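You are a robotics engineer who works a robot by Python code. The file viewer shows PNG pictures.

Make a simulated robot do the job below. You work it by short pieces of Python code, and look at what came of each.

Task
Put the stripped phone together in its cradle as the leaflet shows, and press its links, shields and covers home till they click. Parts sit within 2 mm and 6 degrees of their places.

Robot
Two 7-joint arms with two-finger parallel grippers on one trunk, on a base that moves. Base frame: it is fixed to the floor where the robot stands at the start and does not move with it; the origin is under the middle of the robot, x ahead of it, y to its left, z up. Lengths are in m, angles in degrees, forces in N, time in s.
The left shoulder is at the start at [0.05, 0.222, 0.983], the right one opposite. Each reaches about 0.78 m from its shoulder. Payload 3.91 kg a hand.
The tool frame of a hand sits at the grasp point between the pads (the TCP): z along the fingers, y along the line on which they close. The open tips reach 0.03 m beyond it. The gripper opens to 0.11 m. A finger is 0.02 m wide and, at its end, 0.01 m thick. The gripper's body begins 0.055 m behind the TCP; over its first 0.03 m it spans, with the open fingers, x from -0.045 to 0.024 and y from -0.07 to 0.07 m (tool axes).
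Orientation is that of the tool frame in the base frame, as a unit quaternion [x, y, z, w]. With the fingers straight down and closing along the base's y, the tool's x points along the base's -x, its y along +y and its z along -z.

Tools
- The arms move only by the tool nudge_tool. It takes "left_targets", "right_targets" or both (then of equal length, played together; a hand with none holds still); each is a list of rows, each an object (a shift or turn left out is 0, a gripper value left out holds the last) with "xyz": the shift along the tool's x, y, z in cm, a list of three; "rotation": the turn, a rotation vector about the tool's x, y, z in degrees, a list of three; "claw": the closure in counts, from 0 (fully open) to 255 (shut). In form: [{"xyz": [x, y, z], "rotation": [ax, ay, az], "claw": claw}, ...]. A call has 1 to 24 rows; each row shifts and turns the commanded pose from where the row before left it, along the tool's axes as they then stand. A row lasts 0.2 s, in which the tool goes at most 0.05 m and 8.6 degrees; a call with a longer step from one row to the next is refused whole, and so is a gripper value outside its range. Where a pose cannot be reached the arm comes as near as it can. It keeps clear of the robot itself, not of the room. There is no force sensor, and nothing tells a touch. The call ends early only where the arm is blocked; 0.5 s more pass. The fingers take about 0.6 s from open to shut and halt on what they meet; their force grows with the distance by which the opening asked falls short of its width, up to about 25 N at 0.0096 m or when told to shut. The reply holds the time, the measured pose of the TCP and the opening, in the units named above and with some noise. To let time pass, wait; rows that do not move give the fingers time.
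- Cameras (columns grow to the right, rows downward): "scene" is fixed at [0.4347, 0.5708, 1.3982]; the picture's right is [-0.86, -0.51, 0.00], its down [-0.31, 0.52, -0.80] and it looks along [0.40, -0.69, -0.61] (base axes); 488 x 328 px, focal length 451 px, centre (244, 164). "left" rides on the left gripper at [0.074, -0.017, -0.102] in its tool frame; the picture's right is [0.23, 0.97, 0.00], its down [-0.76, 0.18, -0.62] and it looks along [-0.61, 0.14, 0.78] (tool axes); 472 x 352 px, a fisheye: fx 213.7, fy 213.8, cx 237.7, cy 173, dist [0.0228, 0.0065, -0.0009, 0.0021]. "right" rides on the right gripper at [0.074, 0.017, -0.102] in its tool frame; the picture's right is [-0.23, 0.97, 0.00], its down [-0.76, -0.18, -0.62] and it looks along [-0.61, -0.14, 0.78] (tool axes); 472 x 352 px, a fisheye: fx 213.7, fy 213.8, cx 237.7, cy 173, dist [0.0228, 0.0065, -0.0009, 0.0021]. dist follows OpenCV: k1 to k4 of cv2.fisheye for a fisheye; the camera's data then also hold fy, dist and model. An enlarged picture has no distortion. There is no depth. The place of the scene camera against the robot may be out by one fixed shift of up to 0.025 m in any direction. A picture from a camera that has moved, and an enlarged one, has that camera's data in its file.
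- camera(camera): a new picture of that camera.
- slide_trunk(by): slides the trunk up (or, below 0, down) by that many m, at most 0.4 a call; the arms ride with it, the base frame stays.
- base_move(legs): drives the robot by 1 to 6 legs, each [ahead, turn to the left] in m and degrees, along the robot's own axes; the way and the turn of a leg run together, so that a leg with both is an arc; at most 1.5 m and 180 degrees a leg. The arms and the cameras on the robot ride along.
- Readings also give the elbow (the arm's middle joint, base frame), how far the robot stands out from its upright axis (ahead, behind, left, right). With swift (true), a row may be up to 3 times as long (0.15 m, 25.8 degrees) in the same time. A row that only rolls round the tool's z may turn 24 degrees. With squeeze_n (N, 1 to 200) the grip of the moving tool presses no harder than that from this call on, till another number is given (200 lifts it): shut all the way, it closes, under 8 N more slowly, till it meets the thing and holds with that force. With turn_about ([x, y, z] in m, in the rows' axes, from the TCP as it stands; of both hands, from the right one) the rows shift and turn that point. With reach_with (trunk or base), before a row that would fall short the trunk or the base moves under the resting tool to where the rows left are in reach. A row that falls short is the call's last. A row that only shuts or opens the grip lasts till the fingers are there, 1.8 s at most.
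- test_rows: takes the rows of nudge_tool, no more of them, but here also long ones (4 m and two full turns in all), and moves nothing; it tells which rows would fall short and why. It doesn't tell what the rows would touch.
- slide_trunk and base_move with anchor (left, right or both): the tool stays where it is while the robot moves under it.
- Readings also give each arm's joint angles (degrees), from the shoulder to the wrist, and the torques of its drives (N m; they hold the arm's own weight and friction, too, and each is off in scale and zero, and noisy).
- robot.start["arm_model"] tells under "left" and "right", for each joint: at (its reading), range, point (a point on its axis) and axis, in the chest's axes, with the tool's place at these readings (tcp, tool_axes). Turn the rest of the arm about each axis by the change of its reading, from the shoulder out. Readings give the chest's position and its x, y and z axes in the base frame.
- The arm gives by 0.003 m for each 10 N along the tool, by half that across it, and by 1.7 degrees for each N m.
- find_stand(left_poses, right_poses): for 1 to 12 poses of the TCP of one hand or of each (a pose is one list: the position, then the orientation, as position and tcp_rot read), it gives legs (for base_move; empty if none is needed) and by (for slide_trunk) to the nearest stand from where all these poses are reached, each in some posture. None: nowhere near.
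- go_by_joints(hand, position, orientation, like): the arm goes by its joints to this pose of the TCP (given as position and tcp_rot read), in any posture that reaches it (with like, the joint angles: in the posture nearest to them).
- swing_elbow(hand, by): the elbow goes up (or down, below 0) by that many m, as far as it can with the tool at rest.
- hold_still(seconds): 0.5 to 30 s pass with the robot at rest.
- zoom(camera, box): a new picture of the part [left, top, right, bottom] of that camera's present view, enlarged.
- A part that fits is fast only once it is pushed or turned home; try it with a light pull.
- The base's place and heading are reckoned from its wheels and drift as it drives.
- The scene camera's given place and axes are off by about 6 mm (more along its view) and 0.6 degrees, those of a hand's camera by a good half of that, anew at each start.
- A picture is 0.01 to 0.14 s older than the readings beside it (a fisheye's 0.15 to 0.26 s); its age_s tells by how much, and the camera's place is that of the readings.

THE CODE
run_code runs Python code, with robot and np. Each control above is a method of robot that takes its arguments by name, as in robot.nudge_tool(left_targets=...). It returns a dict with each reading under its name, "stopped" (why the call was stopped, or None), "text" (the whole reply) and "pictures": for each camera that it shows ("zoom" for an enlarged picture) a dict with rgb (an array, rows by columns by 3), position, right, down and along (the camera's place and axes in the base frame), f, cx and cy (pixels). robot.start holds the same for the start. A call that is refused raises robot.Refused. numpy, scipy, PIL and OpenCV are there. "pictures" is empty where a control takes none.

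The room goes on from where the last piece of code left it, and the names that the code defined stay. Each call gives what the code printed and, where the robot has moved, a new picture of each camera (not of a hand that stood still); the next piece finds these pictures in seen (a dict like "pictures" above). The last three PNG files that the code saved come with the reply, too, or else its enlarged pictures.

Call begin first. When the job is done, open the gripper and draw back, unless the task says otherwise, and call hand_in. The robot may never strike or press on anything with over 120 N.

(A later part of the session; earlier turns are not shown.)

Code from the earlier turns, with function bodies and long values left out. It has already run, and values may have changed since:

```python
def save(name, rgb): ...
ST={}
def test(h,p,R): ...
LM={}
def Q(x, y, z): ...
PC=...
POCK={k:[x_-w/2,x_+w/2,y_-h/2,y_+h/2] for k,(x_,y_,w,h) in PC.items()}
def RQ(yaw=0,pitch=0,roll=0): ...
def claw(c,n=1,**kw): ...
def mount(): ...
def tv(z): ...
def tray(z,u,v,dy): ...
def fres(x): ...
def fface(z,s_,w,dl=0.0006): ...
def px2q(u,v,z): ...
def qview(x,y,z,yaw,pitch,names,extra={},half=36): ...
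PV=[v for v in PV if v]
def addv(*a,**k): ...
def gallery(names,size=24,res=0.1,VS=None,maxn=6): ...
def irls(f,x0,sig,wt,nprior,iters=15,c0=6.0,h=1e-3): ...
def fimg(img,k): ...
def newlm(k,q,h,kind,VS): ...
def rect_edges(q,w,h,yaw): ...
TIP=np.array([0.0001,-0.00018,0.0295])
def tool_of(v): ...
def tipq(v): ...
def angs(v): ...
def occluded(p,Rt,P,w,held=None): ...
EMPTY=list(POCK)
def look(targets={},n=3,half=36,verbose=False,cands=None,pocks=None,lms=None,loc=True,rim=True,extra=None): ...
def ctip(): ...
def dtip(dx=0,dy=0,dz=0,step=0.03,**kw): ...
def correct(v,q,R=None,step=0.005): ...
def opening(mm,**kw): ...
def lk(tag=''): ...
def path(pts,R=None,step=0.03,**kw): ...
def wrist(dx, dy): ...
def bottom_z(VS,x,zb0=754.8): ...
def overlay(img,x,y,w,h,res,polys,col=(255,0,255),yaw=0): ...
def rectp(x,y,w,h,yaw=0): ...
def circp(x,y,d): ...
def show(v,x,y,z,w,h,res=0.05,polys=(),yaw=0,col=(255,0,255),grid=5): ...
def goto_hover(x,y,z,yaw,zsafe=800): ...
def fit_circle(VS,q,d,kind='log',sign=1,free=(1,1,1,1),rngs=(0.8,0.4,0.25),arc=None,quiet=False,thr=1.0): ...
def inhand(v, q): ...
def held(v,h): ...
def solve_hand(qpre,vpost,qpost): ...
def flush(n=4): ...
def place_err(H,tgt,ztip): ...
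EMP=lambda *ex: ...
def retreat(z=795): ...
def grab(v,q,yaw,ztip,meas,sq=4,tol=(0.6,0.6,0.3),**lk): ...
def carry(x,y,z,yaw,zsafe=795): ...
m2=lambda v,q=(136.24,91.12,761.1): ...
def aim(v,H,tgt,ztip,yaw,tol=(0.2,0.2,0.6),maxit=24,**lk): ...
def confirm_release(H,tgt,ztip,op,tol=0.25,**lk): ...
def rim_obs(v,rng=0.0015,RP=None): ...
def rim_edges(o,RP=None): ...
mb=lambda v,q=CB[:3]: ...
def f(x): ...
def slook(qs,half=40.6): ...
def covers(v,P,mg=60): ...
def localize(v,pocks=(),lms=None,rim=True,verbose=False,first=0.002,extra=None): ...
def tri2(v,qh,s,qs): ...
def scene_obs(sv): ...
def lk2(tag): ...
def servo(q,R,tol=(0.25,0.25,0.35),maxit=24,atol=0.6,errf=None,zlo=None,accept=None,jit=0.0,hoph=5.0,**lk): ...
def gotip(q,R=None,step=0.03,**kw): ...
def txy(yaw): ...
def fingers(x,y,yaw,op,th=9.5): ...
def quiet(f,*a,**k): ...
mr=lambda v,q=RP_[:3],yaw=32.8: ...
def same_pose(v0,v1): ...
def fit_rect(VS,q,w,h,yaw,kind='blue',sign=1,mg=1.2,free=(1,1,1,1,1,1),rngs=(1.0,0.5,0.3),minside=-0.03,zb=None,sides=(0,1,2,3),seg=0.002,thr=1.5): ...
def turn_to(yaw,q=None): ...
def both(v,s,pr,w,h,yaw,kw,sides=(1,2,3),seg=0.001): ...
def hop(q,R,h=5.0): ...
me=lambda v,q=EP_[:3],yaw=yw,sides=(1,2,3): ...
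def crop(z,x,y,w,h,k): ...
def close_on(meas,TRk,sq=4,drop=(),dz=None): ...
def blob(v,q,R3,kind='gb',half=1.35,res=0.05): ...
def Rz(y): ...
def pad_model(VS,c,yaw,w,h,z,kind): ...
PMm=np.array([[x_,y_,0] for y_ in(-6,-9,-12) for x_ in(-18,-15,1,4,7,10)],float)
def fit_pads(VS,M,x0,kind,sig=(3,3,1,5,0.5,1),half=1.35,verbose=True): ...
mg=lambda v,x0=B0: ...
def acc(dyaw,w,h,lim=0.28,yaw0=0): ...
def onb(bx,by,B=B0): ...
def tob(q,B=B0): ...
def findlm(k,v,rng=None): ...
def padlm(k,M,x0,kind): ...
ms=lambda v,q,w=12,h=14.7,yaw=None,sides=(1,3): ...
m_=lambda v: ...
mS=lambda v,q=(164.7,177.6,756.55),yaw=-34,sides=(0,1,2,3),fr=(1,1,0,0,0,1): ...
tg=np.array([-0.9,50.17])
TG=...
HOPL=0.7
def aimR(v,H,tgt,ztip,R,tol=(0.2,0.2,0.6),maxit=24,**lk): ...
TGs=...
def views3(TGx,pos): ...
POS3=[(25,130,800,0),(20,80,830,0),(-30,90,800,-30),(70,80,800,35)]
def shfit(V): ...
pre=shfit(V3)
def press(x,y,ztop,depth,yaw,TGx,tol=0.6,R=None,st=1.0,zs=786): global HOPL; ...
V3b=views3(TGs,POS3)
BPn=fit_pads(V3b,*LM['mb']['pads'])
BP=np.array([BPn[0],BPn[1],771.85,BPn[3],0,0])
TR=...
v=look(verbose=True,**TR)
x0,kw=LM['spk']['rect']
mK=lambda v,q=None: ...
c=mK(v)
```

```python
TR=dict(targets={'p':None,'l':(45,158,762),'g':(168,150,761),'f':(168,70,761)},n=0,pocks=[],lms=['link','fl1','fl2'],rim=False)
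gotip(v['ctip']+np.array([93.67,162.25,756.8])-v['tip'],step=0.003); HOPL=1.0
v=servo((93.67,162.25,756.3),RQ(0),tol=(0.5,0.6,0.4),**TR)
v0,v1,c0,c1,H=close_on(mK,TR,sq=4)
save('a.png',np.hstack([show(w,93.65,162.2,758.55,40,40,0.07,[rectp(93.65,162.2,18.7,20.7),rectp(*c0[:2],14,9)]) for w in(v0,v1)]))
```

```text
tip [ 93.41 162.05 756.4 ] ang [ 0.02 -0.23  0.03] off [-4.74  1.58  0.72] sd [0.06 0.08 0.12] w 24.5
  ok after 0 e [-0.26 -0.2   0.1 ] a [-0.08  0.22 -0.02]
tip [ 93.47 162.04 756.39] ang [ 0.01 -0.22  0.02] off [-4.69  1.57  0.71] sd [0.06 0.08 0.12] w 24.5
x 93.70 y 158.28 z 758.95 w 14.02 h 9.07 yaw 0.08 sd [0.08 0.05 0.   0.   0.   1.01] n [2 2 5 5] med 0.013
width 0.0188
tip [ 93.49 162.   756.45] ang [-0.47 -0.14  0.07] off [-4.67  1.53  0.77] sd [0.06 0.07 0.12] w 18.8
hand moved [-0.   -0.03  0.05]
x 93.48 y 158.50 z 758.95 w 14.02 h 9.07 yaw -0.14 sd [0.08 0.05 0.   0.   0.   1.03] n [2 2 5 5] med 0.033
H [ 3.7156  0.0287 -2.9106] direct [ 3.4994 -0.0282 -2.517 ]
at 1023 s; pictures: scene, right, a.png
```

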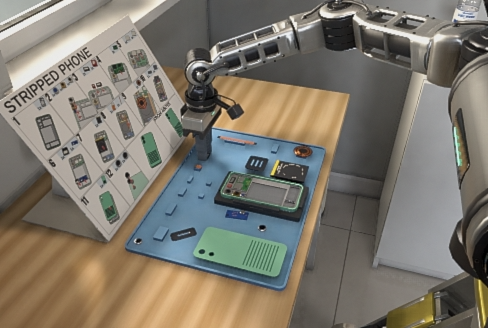

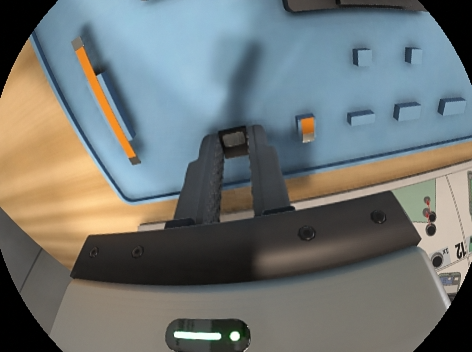

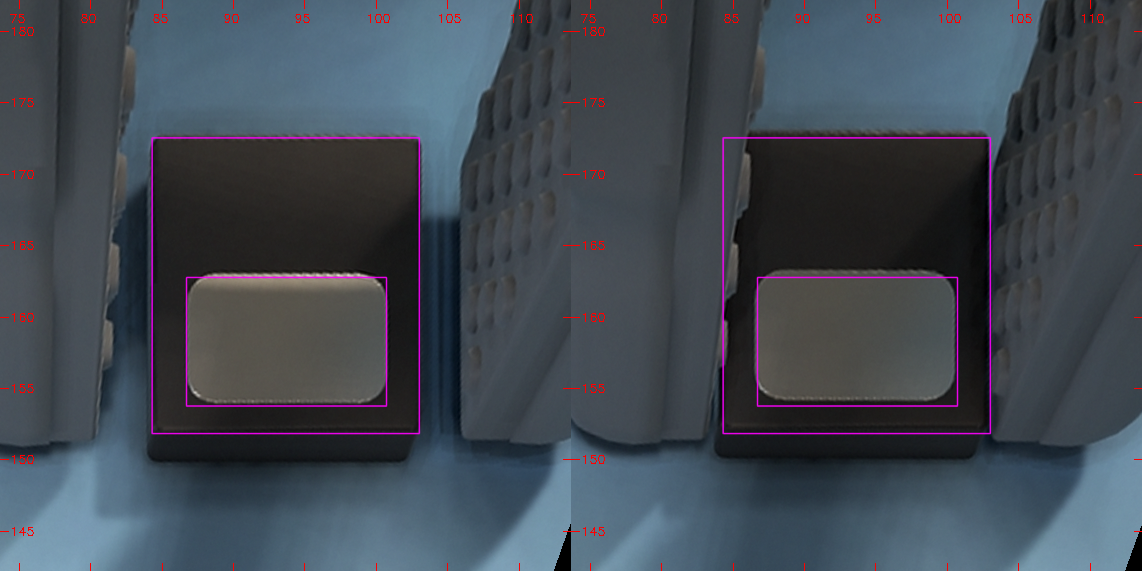

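```python
LM.pop('spk'); print(POCK['spk'],PC['spk'],POCK['sub'],POCK['bat'])
tg=np.array([-24,-65.0])
carry(-24+4,-61.3-0.7,783,0,zsafe=797)
TG=dict(targets={'p':None,'a':(22,-66,774),'b':(22,-30,773),'c':(-26,-20,773),'e':(-28,-72,776),'f':(15,36,772)},n=0,pocks=['bat','sub'],lms=['mb'])
v=look(verbose=True,**TG)
q=held(v,H); print(q); c=mK(v,q)
s=slook([q])
save('a.png',np.hstack([show(w,q[0],q[1]+4,q[2],50,50,0.08,[rectp(q[0],q[1],14,9,v['ang'][0])]) for w in (v,s)]))
```

```text
[-33.75, -14.25, -71.75, -50.25] (-24, -61, 19.5, 21.5) [-12.25, 32.25, -71.25, -50.75] [-34.25, 22.25, -47.25, 27.25]
shift [-0.1  -0.29 -0.22] edges b:17/-0.02 bat1:3/0.00 bat2:3/0.00 bat3:12/-0.02 r:17/-0.01 sub1:2/-0.01 sub2:14/0.05 sub3:8/0.03 lm {}
tip [-24.86 -61.92 781.69] ang [-0.51 -0.32 -0.01] off [-4.86  0.08 -1.31] sd [0.09 0.08 0.15] w 18.8
[-24.9247 -65.6537 784.5756]
x -24.96 y -65.64 z 784.58 w 14.02 h 9.07 yaw -0.14 sd [0.08 0.05 0.   0.   0.   1.02] n [2 2 5 5] med 0.024
at 1030 s; pictures: scene, right, a.png
```

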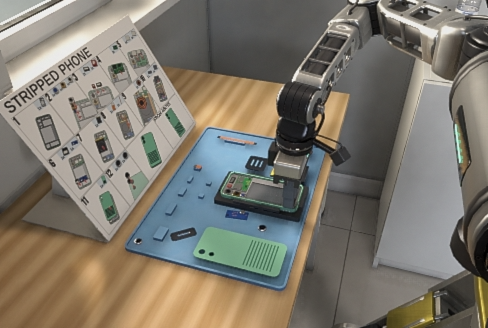

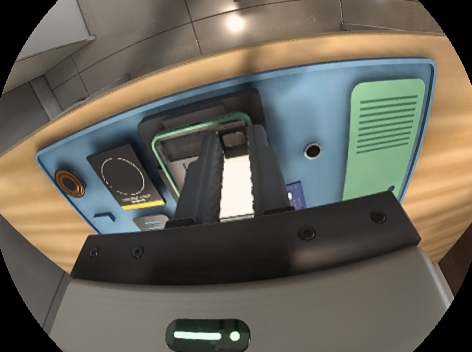

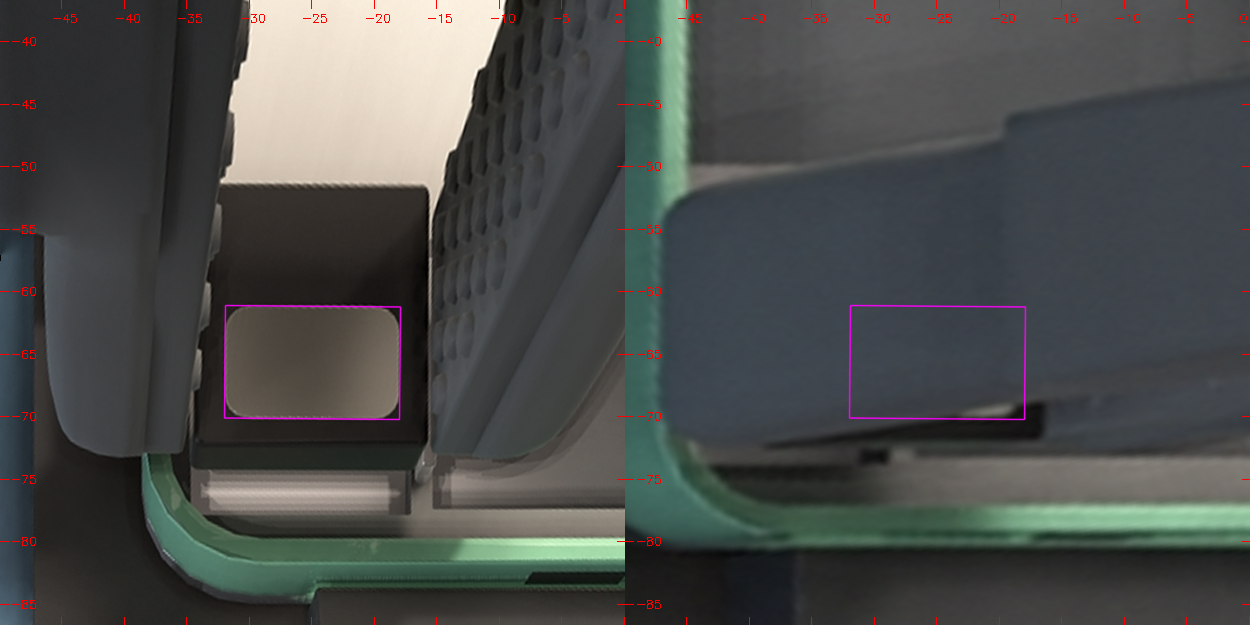

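```python
TG=dict(targets={'p':None,'a':(22,-66,774),'b':(22,-30,773),'e':(-28,-72,776),'r':(-84.75,-24.69,758),'x':(89.8,-10,766),'g':(-128.8,-19.8,762.5)},n=0,pocks=['bat','sub'],lms=['ring1','txt','groove'])
v=look(verbose=True,**TG)
HOPL=1.2
v=aim(v,H,tg,776.95,0,tol=(0.2,0.2,0.5),jit=0.25,atol=0.7,accept=acc(0,18.7,20.7,0.28),**TG)
q=held(v,H); print(q,v['info']); c=mK(v,q)
save('a.png',show(v,q[0],q[1]+4,q[2],50,50,0.08,[rectp(q[0],q[1],14,9,v['ang'][0])]))
```

```text
shift [-0.12 -0.28 -0.  ] edges b:17/-0.04 bat1:3/-0.01 bat2:2/0.07 r:17/-0.01 sub1:2/-0.02 sub2:14/0.04 sub3:8/0.04 lm {'ring1': 0.05, 'txt': 0.4, 'groove': 0.06}
tip [-24.87 -61.88 782.  ] ang [-0.52 -0.33 -0.  ] off [-4.87  0.12 -1.  ] sd [0.07 0.05 0.1 ] w 18.8
tip [-23.66 -60.99 778.54] ang [-0.55 -0.23 -0.02] off [-4.59  0.4   0.09] sd [0.06 0.05 0.1 ] w 18.8
tip [-24.23 -61.17 776.81] ang [-0.02 -0.32  0.  ] off [-4.89  0.5  -0.04] sd [0.06 0.05 0.1 ] w 18.8
m2 a 219 tip [-24.46 -61.93 776.47] ang [ 0.05 -0.36 -0.05] off [-5.25 -0.21 -0.46] sd [0.07 0.06 0.1 ] w 18.8
m2 a 160 tip [-23.71 -60.92 776.74] ang [ 0.06  0.19 -0.13] off [-4.67  0.58 -0.35] sd [0.06 0.05 0.1 ] w 18.8
m2 a 179 tip [-25.55 -60.7  777.06] ang [-0.01  0.15 -0.19] off [-6.44  0.89 -0.08] sd [0.06 0.05 0.1 ] w 18.8
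m0 a 171 tip [-23.66 -60.47 776.43] ang [ 0.53  0.13 -0.14] off [-4.86  1.24 -0.69] sd [0.06 0.05 0.09] w 18.8
m2 a 188 tip [-24.42 -61.51 777.18] ang [-0.02  0.2  -0.21] off [-5.58  0.34 -0.02] sd [0.06 0.06 0.1 ] w 18.8
m2 a  90 tip [-23.89 -62.06 776.39] ang [-0.02  0.35  0.22] off [-5.11 -0.24 -0.78] sd [0.06 0.06 0.1 ] w 18.8
m2 a  84 tip [-24.21 -60.66 777.64] ang [ 0.03  0.24 -0.25] off [-5.42  1.06  0.39] sd [0.08 0.06 0.13] w 18.8
m2 a 295 tip [-23.81 -60.62 777.42] ang [ 0.08 -0.35 -0.  ] off [-5.05  1.17  0.25] sd [0.06 0.05 0.1 ] w 18.8
m2 a 279 tip [-24.48 -61.27 777.71] ang [ 0.04 -0.38 -0.06] off [-5.7   0.59  0.6 ] sd [0.07 0.06 0.1 ] w 18.8
m0 a 104 tip [-24.15 -61.2  776.74] ang [-0.04  0.17 -0.26] off [-5.48  0.67 -0.32] sd [0.07 0.06 0.1 ] w 18.8
  ok after 11 e [-0.2   0.09 -0.21] a [ 0.29 -0.1   0.04]
[-24.199  -64.9073 779.6655] shift [ 0.24 -0.65  0.11] edges b:17/-0.04 bat1:3/-0.03 bat2:1/0.10 r:17/-0.00 sub1:2/-0.00 sub2:14/0.04 sub3:8/0.07 lm {'ring1': 0.1, 'txt': 0.51, 'groove': 0.11}
x -24.25 y -64.91 z 779.67 w 14.02 h 9.07 yaw 0.38 sd [0.08 0.05 0.   0.   0.   1.01] n [2 2 5 5] med 0.007
at 1059 s; pictures: scene, right, a.png
```

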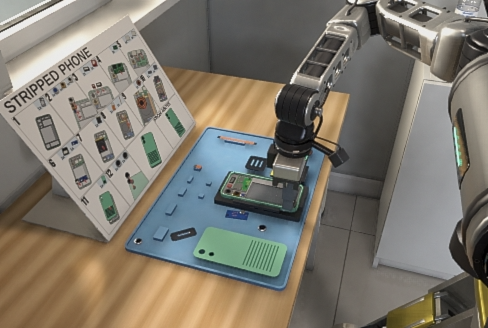

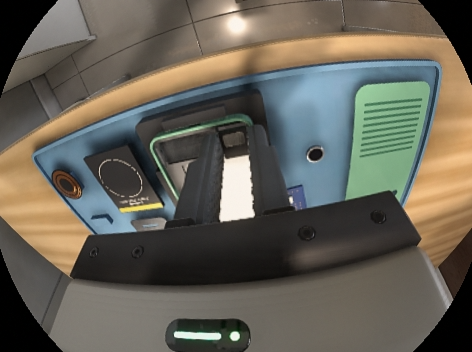

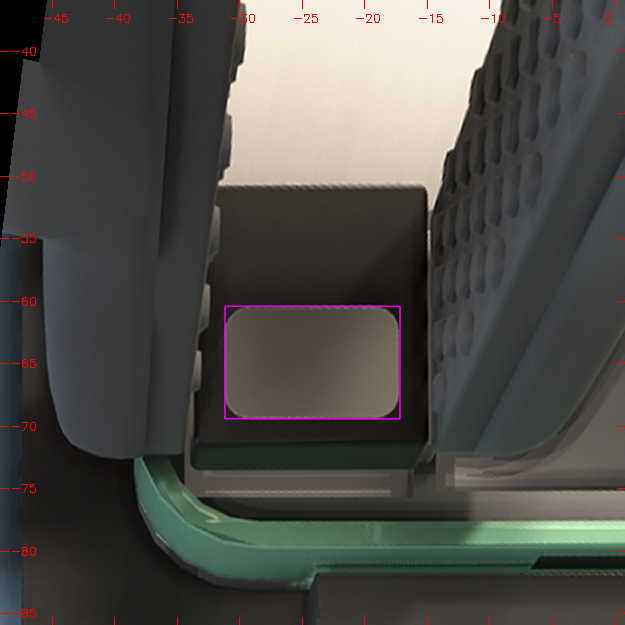

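```python
TG['lms']=['ring1','groove']; TG['targets'].pop('x')
H=H+np.array([0,0.04,0])/1000
v=servo((0,0,0),RQ(-0.3),tol=(0.15,0.17,0.5),errf=place_err(H,tg,776.95),jit=0.25,atol=0.7,accept=acc(0.35,18.7,20.7,0.24),maxit=30,**TG)
c=mK(v,held(v,H))
if v['ok']:
    opening(22.5); v=look(**TG); c=mK(v,(-24,-65,773.75))
save('a.png',show(v,-24,-61,773.4,50,50,0.08,[rectp(-24,-61,18.7,20.7)]))
```

```text
tip [-24.16 -61.2  776.74] ang [-0.04  0.17 -0.26] off [-5.48  0.68 -0.33] sd [0.07 0.06 0.1 ] w 18.8
m0 a 195 tip [-23.94 -60.73 777.87] ang [-0.32  0.28  0.09] off [-5.51  1.24  0.59] sd [0.06 0.05 0.1 ] w 18.8
m1 a 336 tip [-23.28 -60.93 776.46] ang [-0.36  0.2  -0.  ] off [-4.86  1.33 -0.35] sd [0.07 0.05 0.1 ] w 18.8
m0 a 100 tip [-23.94 -61.41 777.79] ang [-0.31  0.26  0.06] off [-5.31  0.97  0.81] sd [0.06 0.05 0.1 ] w 18.8
tip [-23.95 -61.46 776.77] ang [-0.31  0.2   0.13] off [-5.32  0.92  0.78] sd [0.06 0.05 0.1 ] w 18.8
  ok after 4 e [-0.03 -0.17 -0.18] a [-0.08 -0.22  0.01]
x -24.04 y -65.11 z 779.69 w 14.02 h 9.07 yaw 0.26 sd [0.08 0.05 0.   0.   0.   1.01] n [2 2 5 5] med 0.012
tip [-23.98 -61.47 776.79] ang [-0.3   0.19  0.13] off [-5.35  0.91  0.8 ] sd [0.06 0.05 0.09] w 22.7
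x -24.00 y -64.99 z 773.75 w 14.02 h 9.07 yaw 0.09 sd [0.08 0.05 0.   0.   0.   1.01] n [2 2 5 5] med 0.014
at 1070 s; pictures: scene, right, a.png
```

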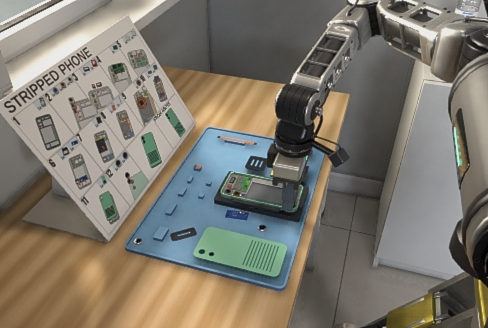

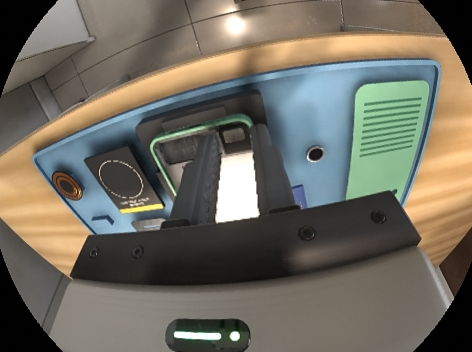

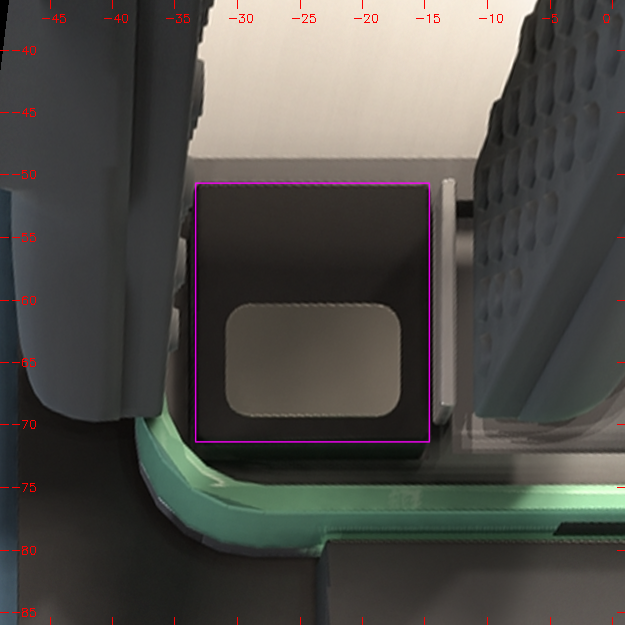

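```python
vK=v; EMPTY.remove('spk')
LM['spk']=dict(P=Q(c[0],c[1],773.75),rect=(np.array([c[0],c[1],773.75,14.02,9.07,c[5]]),kw))
retreat(800); opening(52)
print(PMm)
print(test('right',Q(14,-61,778)-RQ(-180).apply(TIP),RQ(-180))[:300])
turn_to(-86,(-61.5,31.3,800))
TR=dict(targets={'p':(-65.5,32,757),'r':(-84.75,-24.69,758),'h':(-178.3,51,762),'c':(-143.7,111.4,755),'t':(-26,66,776),'m':(-20,-20,773)},n=0,pocks=['bat'],lms=['ring1','h1','h2','cov2','mb'])
va=look(verbose=True,**TR)
dtip(dz=-25,step=0.008)
v=look(verbose=True,**TR)
save('a.png',np.hstack([show(w,-65.5,32,756.5,56,36,0.07,[rectp(-65.5,32,43.7,19.7,94)],yaw=94) for w in (va,v)]))
```

```text
[[-18.  -6.   0.]
 [-15.  -6.   0.]
 [  1.  -6.   0.]
 [  4.  -6.   0.]
 [  7.  -6.   0.]
 [ 10.  -6.   0.]
 [-18.  -9.   0.]
 [-15.  -9.   0.]
 [  1.  -9.   0.]
 [  4.  -9.   0.]
 [  7.  -9.   0.]
 [ 10.  -9.   0.]
 [-18. -12.   0.]
 [-15. -12.   0.]
 [  1. -12.   0.]
 [  4. -12.   0.]
 [  7. -12.   0.]
 [ 10. -12.   0.]]
right hand would fall short: row 3, 4, 5 (row 3: joint 3, 7 at its end (1 is at the shoulder); short by 0.009 m and 38.0 degrees; another posture of the arm reaches the last pose; with reach_with the robot looks for a place from which the rows are in reach)
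shift [-0.16 -0.34  0.33] edges bat1:10/-0.02 bat2:2/0.08 l:17/-0.00 lm {'ring1': 0.08, 'cov2': 0.31}
tip [-66.56  33.07 800.15] ang [-86.2    0.11   0.45] off [-5.06  1.77  0.15] sd [0.09 0.1  0.13] w 51.9
shift [-0.45  0.3   0.57] edges bat1:7/0.07 bat2:3/-0.03 l:14/-0.02 lm {'ring1': 0.03, 'cov2': 0.31}
tip [-66.51  33.21 775.14] ang [-86.22  -0.03   0.36] off [-5.01  1.91  0.14] sd [0.09 0.1  0.12] w 51.9
at 1079 s; pictures: scene, right, a.png
```

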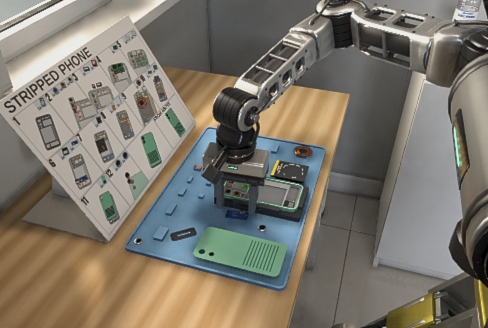

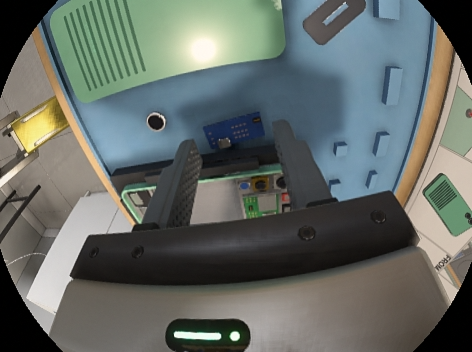

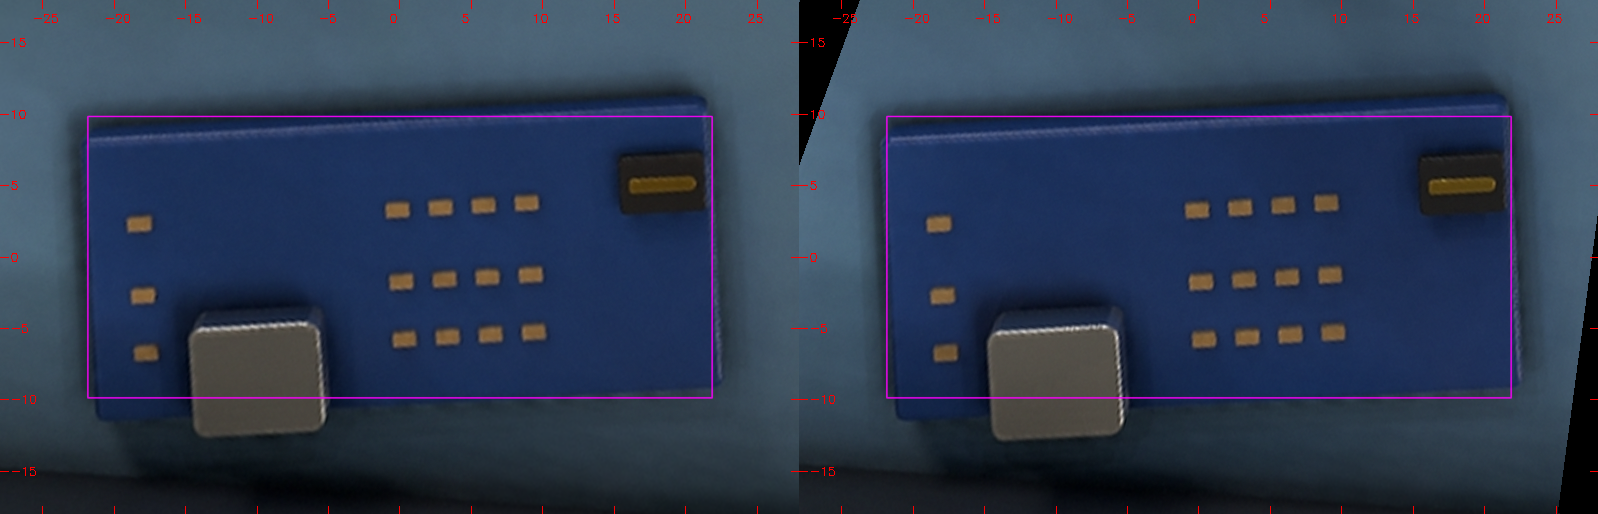

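```python
VS_=[w for w in PV if covers(w,Q(-65.5,32,757),60)]
print(len(VS_))
sbr=fit_rect(VS_+[va,v],(-65.4,32,756.45),43.7,19.7,97,kind='log',sign=1,mg=2,free=(1,1,1,1,1,1))
Mraw=pad_model([v]+VS_+[va],sbr,sbr[5],44,20,757.0,'bb'); print(np.round(Mraw,2))
print(test('right',Q(14,-61,778)-RQ(-178).apply(TIP),RQ(-178))[:300])
save('a.png',np.vstack([np.hstack([show(w,*sbr[:3],50,26,0.07,[rectp(*sbr[:2],43.7,19.7,sbr[5])],yaw=sbr[5]) for w in (VS_+[va,v,v,v,v])[i:i+2]]) for i in(0,2,4)]))
```

```text
5
x -65.22 y 31.62 z 756.61 w 44.31 h 19.80 yaw 97.14 sd [0.03 0.03 0.12 0.09 0.19 0.09] n [14 34 77 17] med 0.056
[[-17.45   3.94 757.2 ]
 [  0.56   3.94 757.19]
 [  3.55   3.94 757.19]
 [  6.55   3.94 757.21]
 [  9.55   3.94 757.2 ]
 [-17.45  -1.06 757.2 ]
 [  0.55  -1.07 757.19]
 [  3.55  -1.06 757.2 ]
 [  6.55  -1.06 757.2 ]
 [  9.55  -1.06 757.2 ]
 [-17.44  -5.14 757.04]
 [  0.55  -5.06 757.2 ]
 [  3.55  -5.06 757.2 ]
 [  6.55  -5.06 757.2 ]
 [  9.55  -5.06 757.2 ]]
every row is in reach
at 1079 s; pictures: scene, a.png
```

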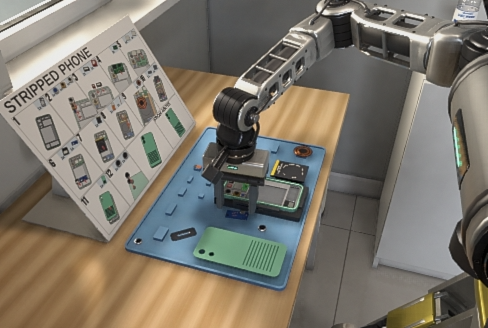

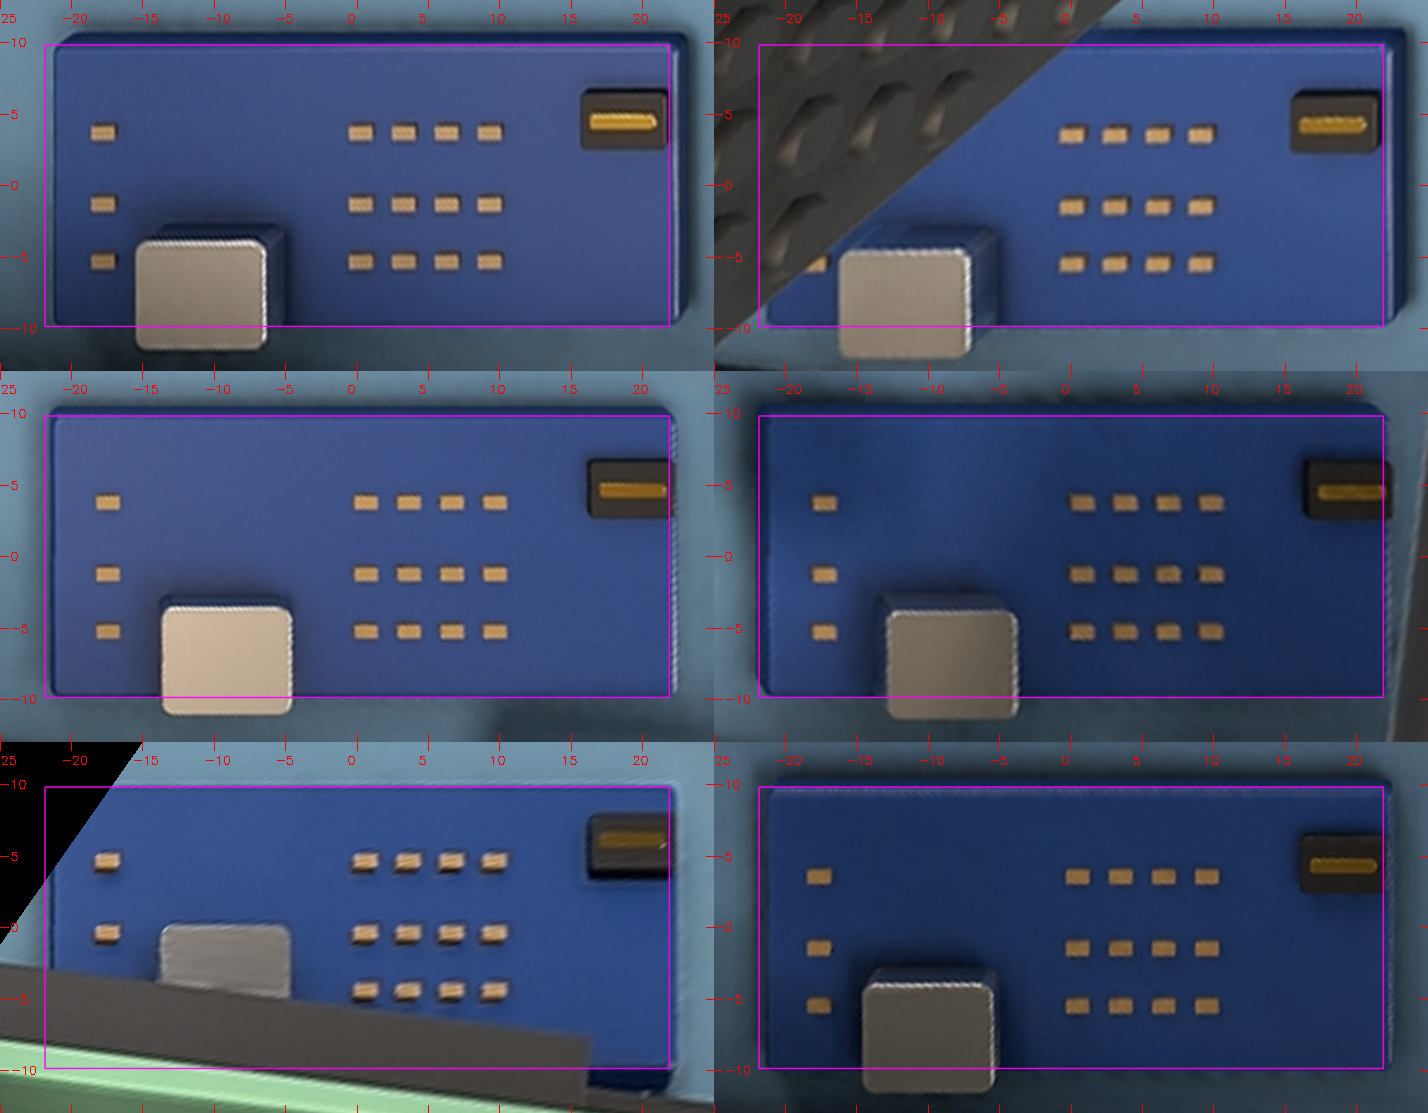

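```python
PS=np.array([[x,y,0] for y in(4,-1,-5) for x in(-18,0,3,6,9)],float)
x0s=np.r_[sbr[:2]+(Rz(sbr[5])@[0.55,-0.06,0])[:2],757.15,sbr[5],0,0]
SB=fit_pads(VS_+[va,v],PS,x0s,'bb')
mU=lambda v,x=None,sig=(3,3,1e-4,5,1e-4,1e-4): fit_pads([v],PS,SB if x is None else x,'bb',sig=sig)
LM.pop('bb'); padlm('sb',PS,np.r_[SB[:4],0,0],'bb')
yw=SB[3]-180
opening(49)
TR=dict(targets={'p':(-65.5,32,757),'r':(-84.75,-24.69,758),'t':(-26,66,776),'m':(-20,-20,773),'k':(-24,-65,774)},n=0,pocks=['bat'],lms=['ring1','sb','spk'])
gotip(v['ctip']+np.array([SB[0],SB[1],762])-v['tip'],RQ(yw),step=0.004)
v=look(verbose=True,**TR)
gotip(v['ctip']+np.array([SB[0],SB[1],755.6])-v['tip'],step=0.002); HOPL=0.6
v=servo((SB[0],SB[1],755.0),RQ(yw),tol=(0.5,0.35,0.3),hoph=3,maxit=16,**TR)
save('a.png',show(v,*SB[:2],756.5,70,36,0.07,[rectp(*SB[:2],43.7,19.7,SB[3])],yaw=SB[3]))
```

```text
x -65.27 y 32.18 z 757.16 yaw 97.19 roll 0.05 pitch -0.16 sd [0.   0.   0.01 0.02 0.09 0.05] 102 rms 0.060
shift [-0.1  -0.31  0.7 ] edges b:12/0.01 bat2:5/-0.02 l:21/-0.05 lm {'ring1': 0.05, 'sb': 0.05, 'spk': 0.14}
tip [-65.54  31.16 761.56] ang [-83.26   0.05   0.41] off [-5.28  0.9  -0.3 ] sd [0.08 0.05 0.1 ] w 48.9
tip [-65.12  32.54 756.17] ang [-83.28   0.1    0.47] off [-5.14  1.26  0.28] sd [0.08 0.05 0.1 ] w 48.9
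tip [-65.12  32.5  755.08] ang [-82.71  -0.08  -0.05] off [-4.99  1.58  0.36] sd [0.08 0.05 0.1 ] w 48.9
  ok after 1 e [0.15 0.32 0.08] a [ 0.09 -0.03 -0.1 ]
at 1084 s; pictures: scene, right, a.png
```

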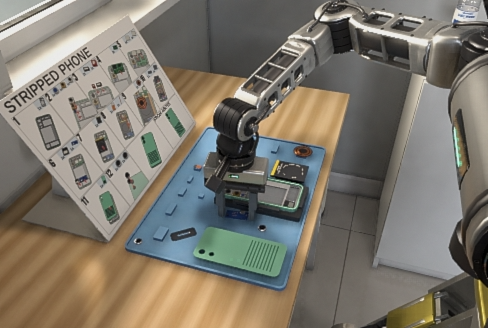

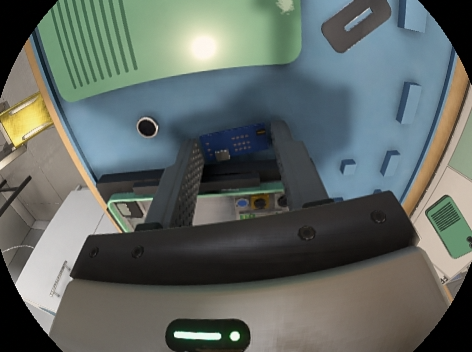

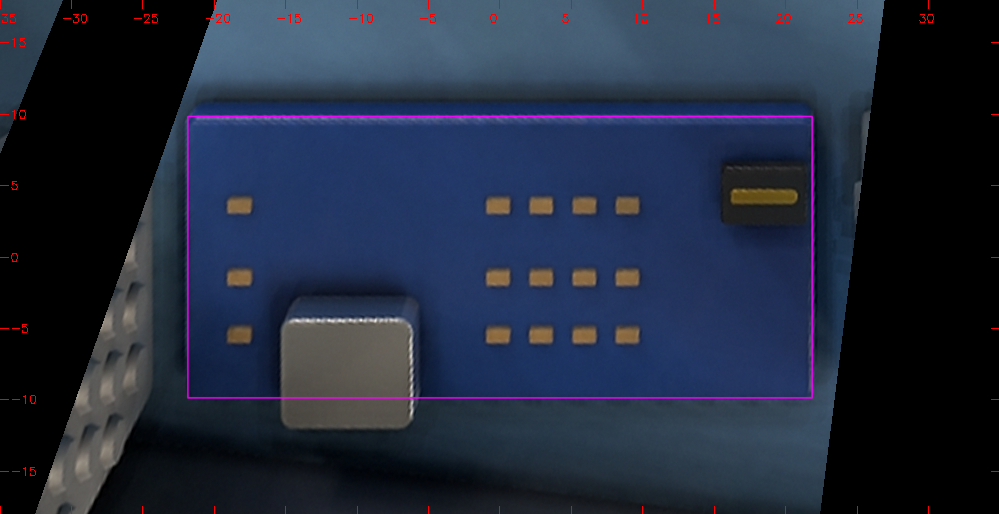

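```python
v0,v1,c0,c1,H=close_on(mU,TR,sq=4,drop=('sb',))
cf=fit_pads([v1],PS,np.r_[held(v1,H),c1[3],0,0],'bb',sig=(3,3,1e-4,5,5,5))
cf2=fit_pads([v1],PS,np.r_[held(v1,H),c1[3],0,0],'bb',sig=(3,3,3,5,5,5))
cf3=fit_pads([v0],PS,SB,'bb',sig=(3,3,3,5,5,5))
save('a.png',np.vstack([show(w,*SB[:2],756.5,70,30,0.07,[rectp(*SB[:2],43.7,19.7,SB[3])],yaw=SB[3]) for w in(v0,v1)]))
```

```text
tip [-65.09  32.53 755.09] ang [-82.72  -0.08  -0.05] off [-4.96  1.61  0.37] sd [0.08 0.05 0.1 ] w 48.9
x -65.22 y 32.18 z 757.16 yaw 97.21 roll 0.05 pitch -0.16 sd [0.01 0.01 0.   0.04 0.   0.  ] 15 rms 0.010
width 0.0435
tip [-64.81  32.41 754.99] ang [-82.73  -0.08  -0.07] off [-4.69  1.49  0.27] sd [0.2  0.17 0.22] w 43.5
hand moved [ 0.11 -0.08 -0.01]
x -65.03 y 32.47 z 757.16 yaw 97.50 roll 0.05 pitch -0.16 sd [0.01 0.01 0.   0.05 0.   0.  ] 15 rms 0.024
H [ 0.2644  0.0755 -2.4623] direct [ 0.0465  0.0212 -2.0835]
x -65.26 y 32.49 z 757.54 yaw 97.44 roll -0.10 pitch 0.02 sd [0.01 0.01 0.   0.07 0.2  0.13] 15 rms 0.004
x -65.26 y 32.49 z 757.54 yaw 97.44 roll -0.10 pitch 0.03 sd [0.07 0.01 0.11 0.09 0.21 0.17] 15 rms 0.004
x -65.19 y 32.18 z 757.12 yaw 97.13 roll -0.23 pitch 0.03 sd [0.07 0.01 0.12 0.09 0.21 0.18] 15 rms 0.004
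at 1087 s; pictures: scene, right, a.png
```

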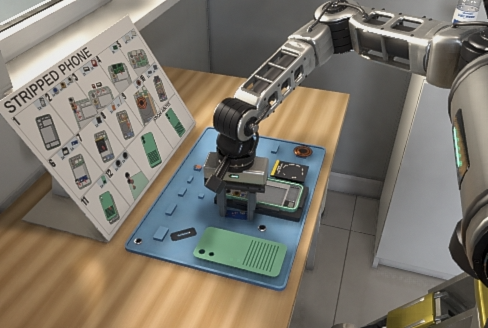

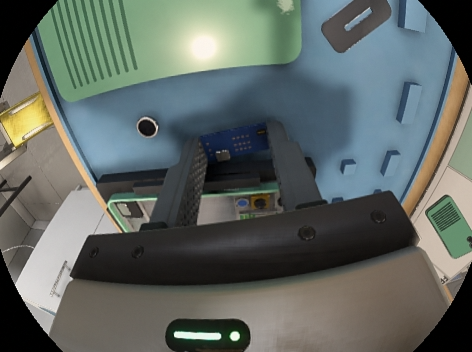

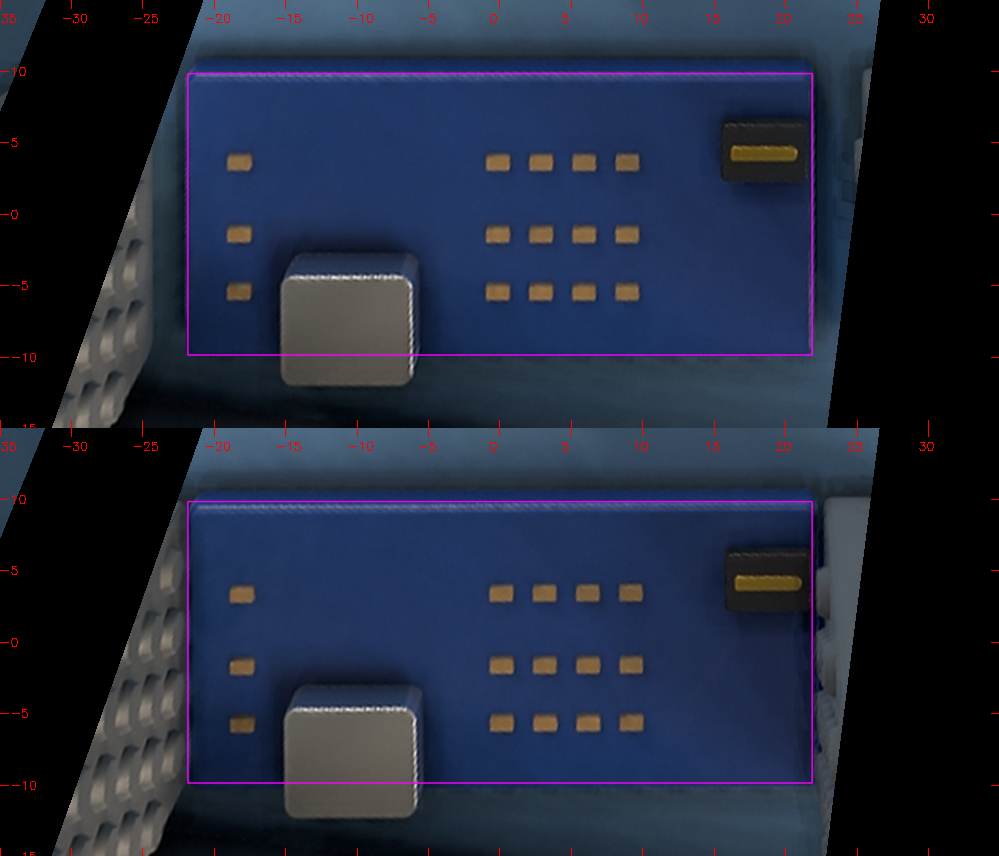

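```python
H=inhand(v1,cf2[:3]); LM.pop('sb'); tg=np.array([10,-61.0])
dtip(dz=6,step=0.003); gotip((*ctip()[:2],797),step=0.01)
gotip((-20,-20,797),RQ(-135),step=0.012,rstep=4); gotip((15,-62,797),RQ(-180.2),step=0.012,rstep=4); gotip((15,-62,784),step=0.006)
TG=dict(targets={'p':None,'a':(26,-70,776),'b':(22,-30,773),'c':(-26,-25,773),'k':(-24,-68,774),'f':(15,30,772),'r':(-84.75,-24.69,758)},n=0,pocks=['bat'],lms=['mb','spk','ring1'])
v=look(verbose=True,**TG)
q=held(v,H); print(q); cf=fit_pads([v],PS,np.r_[q,0,0,0],'bb',sig=(3,3,3,5,5,5))
save('a.png',show(v,q[0],q[1],q[2]-0.7,80,44,0.08,[rectp(q[0],q[1],43.7,19.7,cf[3])]))
```

```text
shift [-0.6  -0.84 -0.34] edges b:11/0.02 bat1:23/0.00 bat2:18/-0.02 l:23/-0.05 r:17/0.02 lm {'ring1': 0.07}
tip [ 10.   -60.55 784.36] ang [179.44   0.55   0.07] off [-5.    1.45  0.36] sd [0.04 0.06 0.1 ] w 43.5
[ 10.0692 -60.3078 786.8242]
x 10.07 y -60.24 z 786.93 yaw -0.47 roll 0.65 pitch -0.19 sd [0.02 0.06 0.12 0.09 0.21 0.17] 15 rms 0.002
at 1096 s; pictures: scene, right, a.png
```

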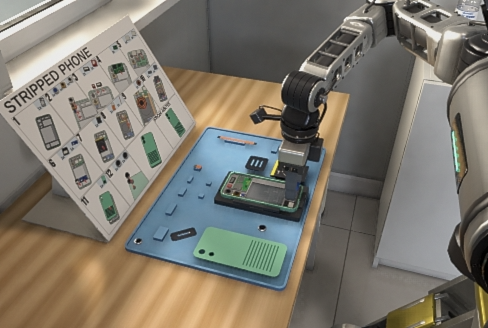

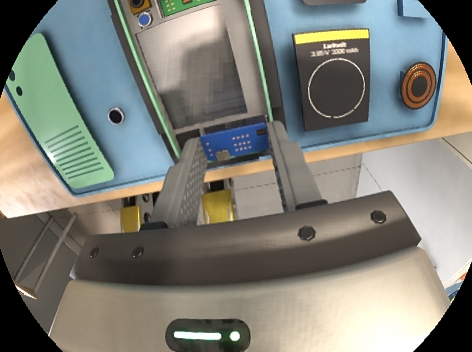

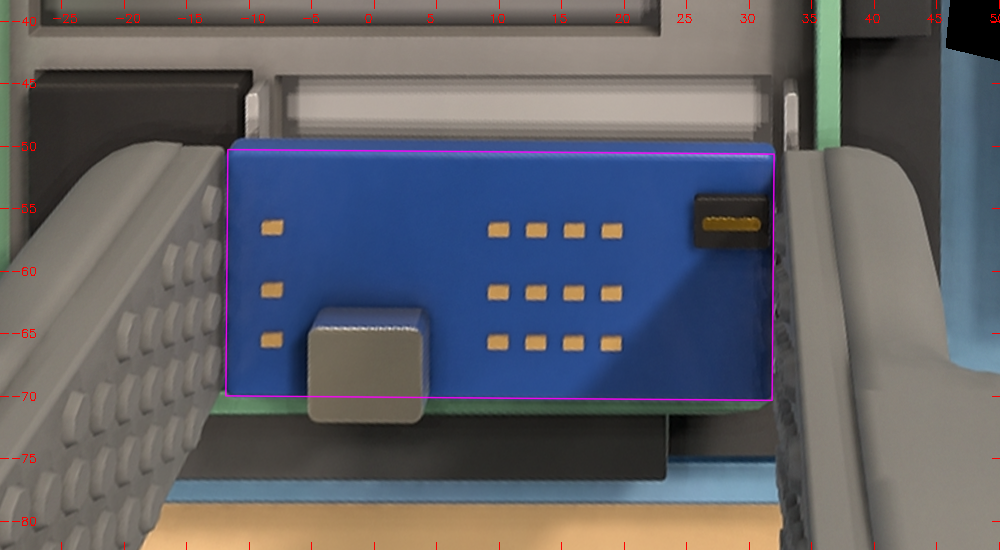

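```python
H=(H+inhand(v,cf[:3]))/2; HOPL=1.2
v=aim(v,H,tg,776.95,-180.12,tol=(0.17,0.17,0.5),jit=0.25,atol=0.6,accept=acc(180.12,43.7,19.7,0.26),maxit=40,**TG)
q=held(v,H); print(q,v['info']); cf=fit_pads([v],PS,np.r_[q,0,0,0],'bb',sig=(3,3,1e-4,5,5,5))
save('a.png',show(v,q[0],q[1],q[2]-0.7,80,44,0.08,[rectp(q[0],q[1],43.7,19.7,cf[3])]))
```

```text
tip [ 10.24 -61.27 777.38] ang [179.46   0.55   0.1 ] off [-4.69  1.46  0.29] sd [0.04 0.06 0.1 ] w 43.5
m1 a 277 tip [  9.36 -61.99 777.14] ang [179.96  -0.07  -0.16] off [-5.26  0.75  0.48] sd [0.04 0.06 0.1 ] w 43.5
m1 a 310 tip [  9.92 -62.56 777.27] ang [-180.     -0.09   -0.23] off [-4.98 -0.15  0.71] sd [0.04 0.06 0.1 ] w 43.5
m1 a 344 tip [  9.4  -61.74 777.07] ang [179.97   0.09   0.35] off [-5.5   0.25  0.62] sd [0.04 0.06 0.1 ] w 43.5
m2 a  12 tip [  9.52 -60.98 777.42] ang [179.97   0.08   0.27] off [-5.52  0.9   1.  ] sd [0.04 0.06 0.1 ] w 43.5
m0 a 114 tip [  9.74 -61.36 776.4 ] ang [179.94  -0.43   0.35] off [-5.38  0.58  0.07] sd [0.04 0.06 0.1 ] w 43.5
m0 a 107 tip [  9.56 -61.51 776.94] ang [179.61  -0.22   0.01] off [-5.6   0.43  0.52] sd [0.04 0.06 0.1 ] w 43.5
m1 a 165 tip [  9.28 -61.71 776.58] ang [-179.89   -0.21   -0.07] off [-5.93  0.2   0.15] sd [0.04 0.06 0.1 ] w 43.5
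m1 a 256 tip [ 10.41 -61.37 776.7 ] ang [179.54  -0.3   -0.08] off [-4.88  0.48  0.22] sd [0.04 0.06 0.1 ] w 43.5
m2 a 254 tip [  9.4  -61.2  777.46] ang [-179.91    0.03    0.48] off [-5.84  0.65  0.96] sd [0.04 0.06 0.1 ] w 43.5
m1 a 119 tip [ 10.25 -60.96 776.5 ] ang [180.    -0.25  -0.1 ] off [-5.04  0.9   0.05] sd [0.04 0.06 0.1 ] w 43.5
m1 a 195 tip [ 10.11 -60.13 777.1 ] ang [179.66  -0.19   0.25] off [-5.22  1.68  0.63] sd [0.04 0.06 0.1 ] w 43.5
m2 a 223 tip [ 10.51 -61.82 777.16] ang [179.64  -0.18  -0.19] off [-4.82  0.08  0.7 ] sd [0.04 0.06 0.1 ] w 43.5
m2 a  69 tip [ 10.09 -60.47 777.64] ang [-179.86   -0.13    0.19] off [-5.22  1.46  1.18] sd [0.04 0.06 0.1 ] w 43.5
m0 a 313 tip [ 10.23 -62.44 776.9 ] ang [-179.88   -0.12   -0.25] off [-5.05 -0.39  0.5 ] sd [0.04 0.06 0.1 ] w 43.5
m0 a  85 tip [ 10.71 -61.62 776.66] ang [-179.83    0.36   -0.01] off [-4.52  0.3   0.21] sd [0.04 0.06 0.1 ] w 43.5
m1 a 162 tip [ 10.08 -61.33 777.35] ang [179.67  -0.14  -0.25] off [-5.06  0.56  0.91] sd [0.04 0.06 0.1 ] w 43.5
  ok after 16 e [ 0.16 -0.02  0.4 ] a [-0.22 -0.19  0.2 ]
[ 10.1634 -61.0196 779.8609] shift [-0.   -0.57 -0.33] edges b:14/0.02 bat1:22/-0.00 bat2:18/-0.02 l:24/-0.04 r:14/0.01 lm {'ring1': 0.08}
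x 10.16 y -61.02 z 779.86 yaw -0.10 roll -0.14 pitch 0.05 sd [0.01 0.01 0.   0.07 0.2  0.13] 15 rms 0.007
at 1139 s; pictures: scene, right, a.png
```

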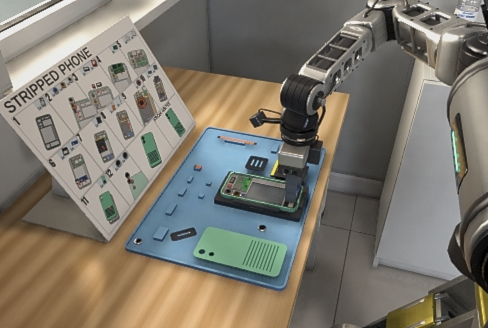

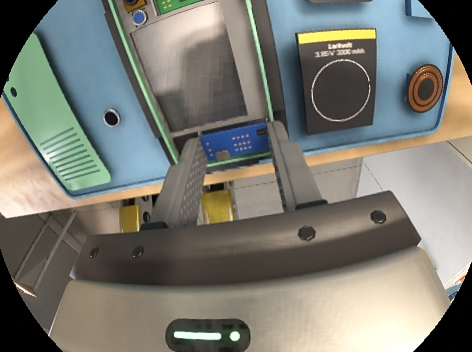

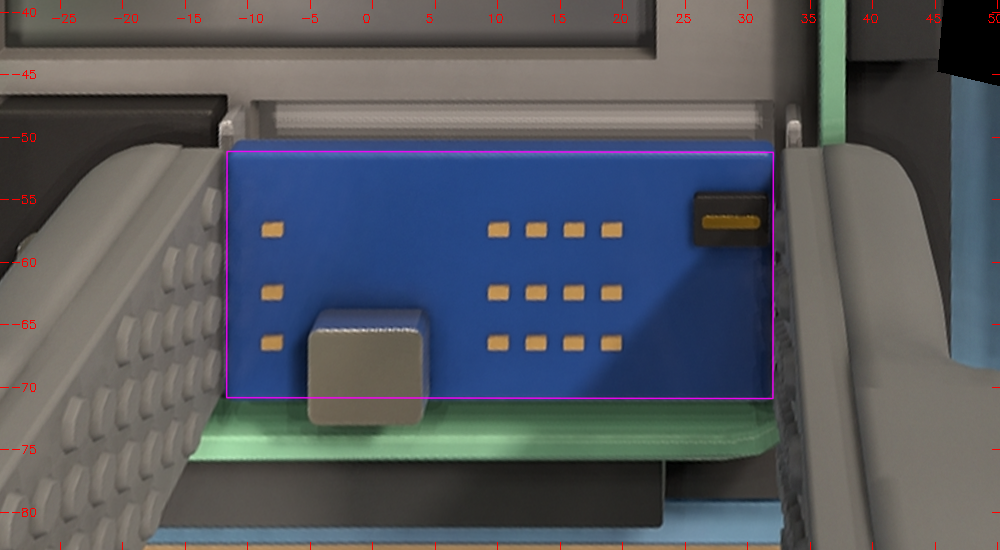

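```python
opening(47.5); v=look(**TG); vU=[v]
cf=fit_pads([v],PS,np.r_[10,-61,771.9,0,0,0],'bb',sig=(3,3,3,5,5,5))
save('a.png',show(v,10,-61,771.2,80,44,0.08,[rectp(10,-61,43.7,19.7)]))
```

```text
tip [ 10.07 -61.33 777.34] ang [179.67  -0.14  -0.25] off [-5.07  0.56  0.91] sd [0.04 0.06 0.1 ] w 47.6
x 10.13 y -61.06 z 771.60 yaw 0.22 roll -0.20 pitch -0.04 sd [0.02 0.07 0.12 0.09 0.22 0.18] 15 rms 0.004
at 1140 s; pictures: scene, right, a.png
```

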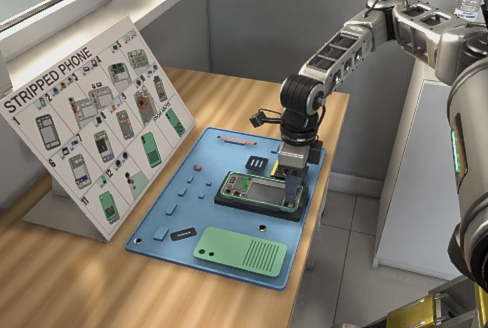

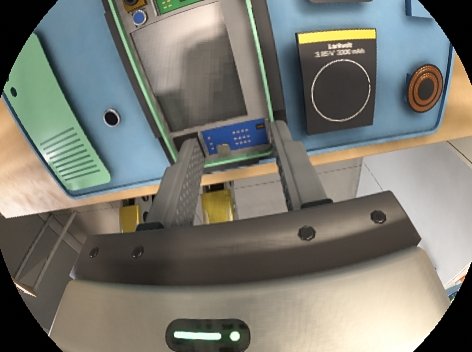

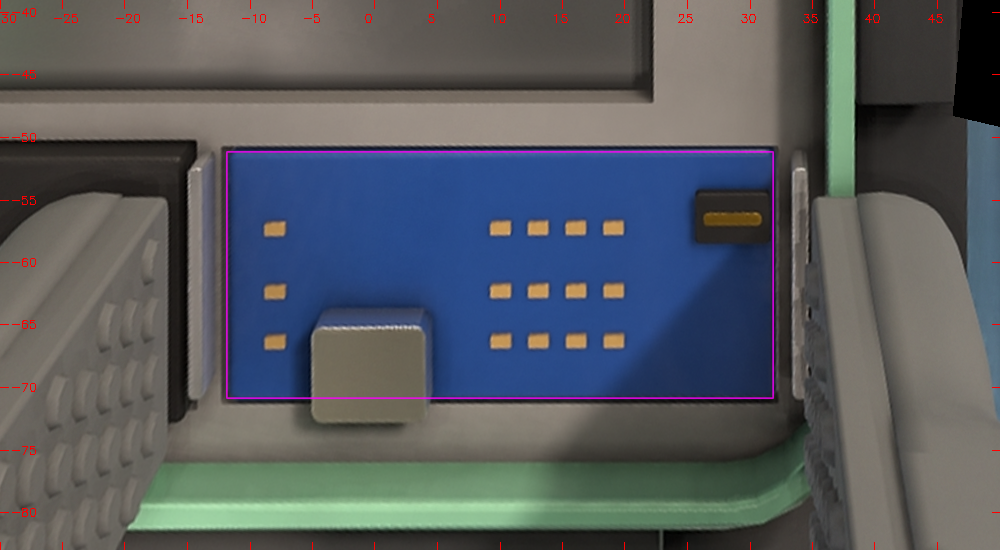

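```python
EMPTY.remove('sub'); SBP=np.array([cf[0],cf[1],771.8,cf[3],0,0])
retreat(800); opening(82)
turn_to(-90,(95,-36,800))
TR=dict(targets={'p':(90,-35,766),'p2':(90,-8,766),'p3':(90,-62,766),'a':(22,-64,774),'f':(22,34,772),'co':(174,-48,762)},n=0,pocks=['bat'],lms=['mb','coil'])
va=look(verbose=True,**TR); vU.append(va)
dtip(dz=-22,step=0.008)
v=look(verbose=True,**TR); vU.append(v)
cf=fit_pads(vU,PS,SBP,'bb')
save('a.png',np.hstack([show(w,90,-35,765.8,70,90,0.1,[rectp(90,-35,55.7,73.7)]) for w in (va,v)]))
```

```text
shift [-0.   -0.67  0.35] edges b:11/-0.00 bat2:8/0.35 bat3:6/-0.02 r:29/-0.07 lm {'mb': 0.1, 'coil': 0.35}
tip [ 89.83 -35.46 801.31] ang [-90.     0.06   0.36] off [-5.17  0.54  1.31] sd [0.08 0.08 0.15] w 81.6
shift [ 0.8  -0.63  0.96] edges b:10/0.07 bat2:6/0.00 bat3:5/-0.02 r:26/-0.08 lm {'mb': 0.08, 'coil': 0.26}
tip [ 90.4  -35.66 778.  ] ang [-90.03   0.09   0.29] off [-4.6   0.34  0.  ] sd [0.08 0.07 0.12] w 81.6
x 10.20 y -61.08 z 771.57 yaw -0.01 roll -0.23 pitch 0.39 sd [0.01 0.02 0.04 0.06 0.17 0.13] 39 rms 0.032
at 1148 s; pictures: scene, right, a.png
```

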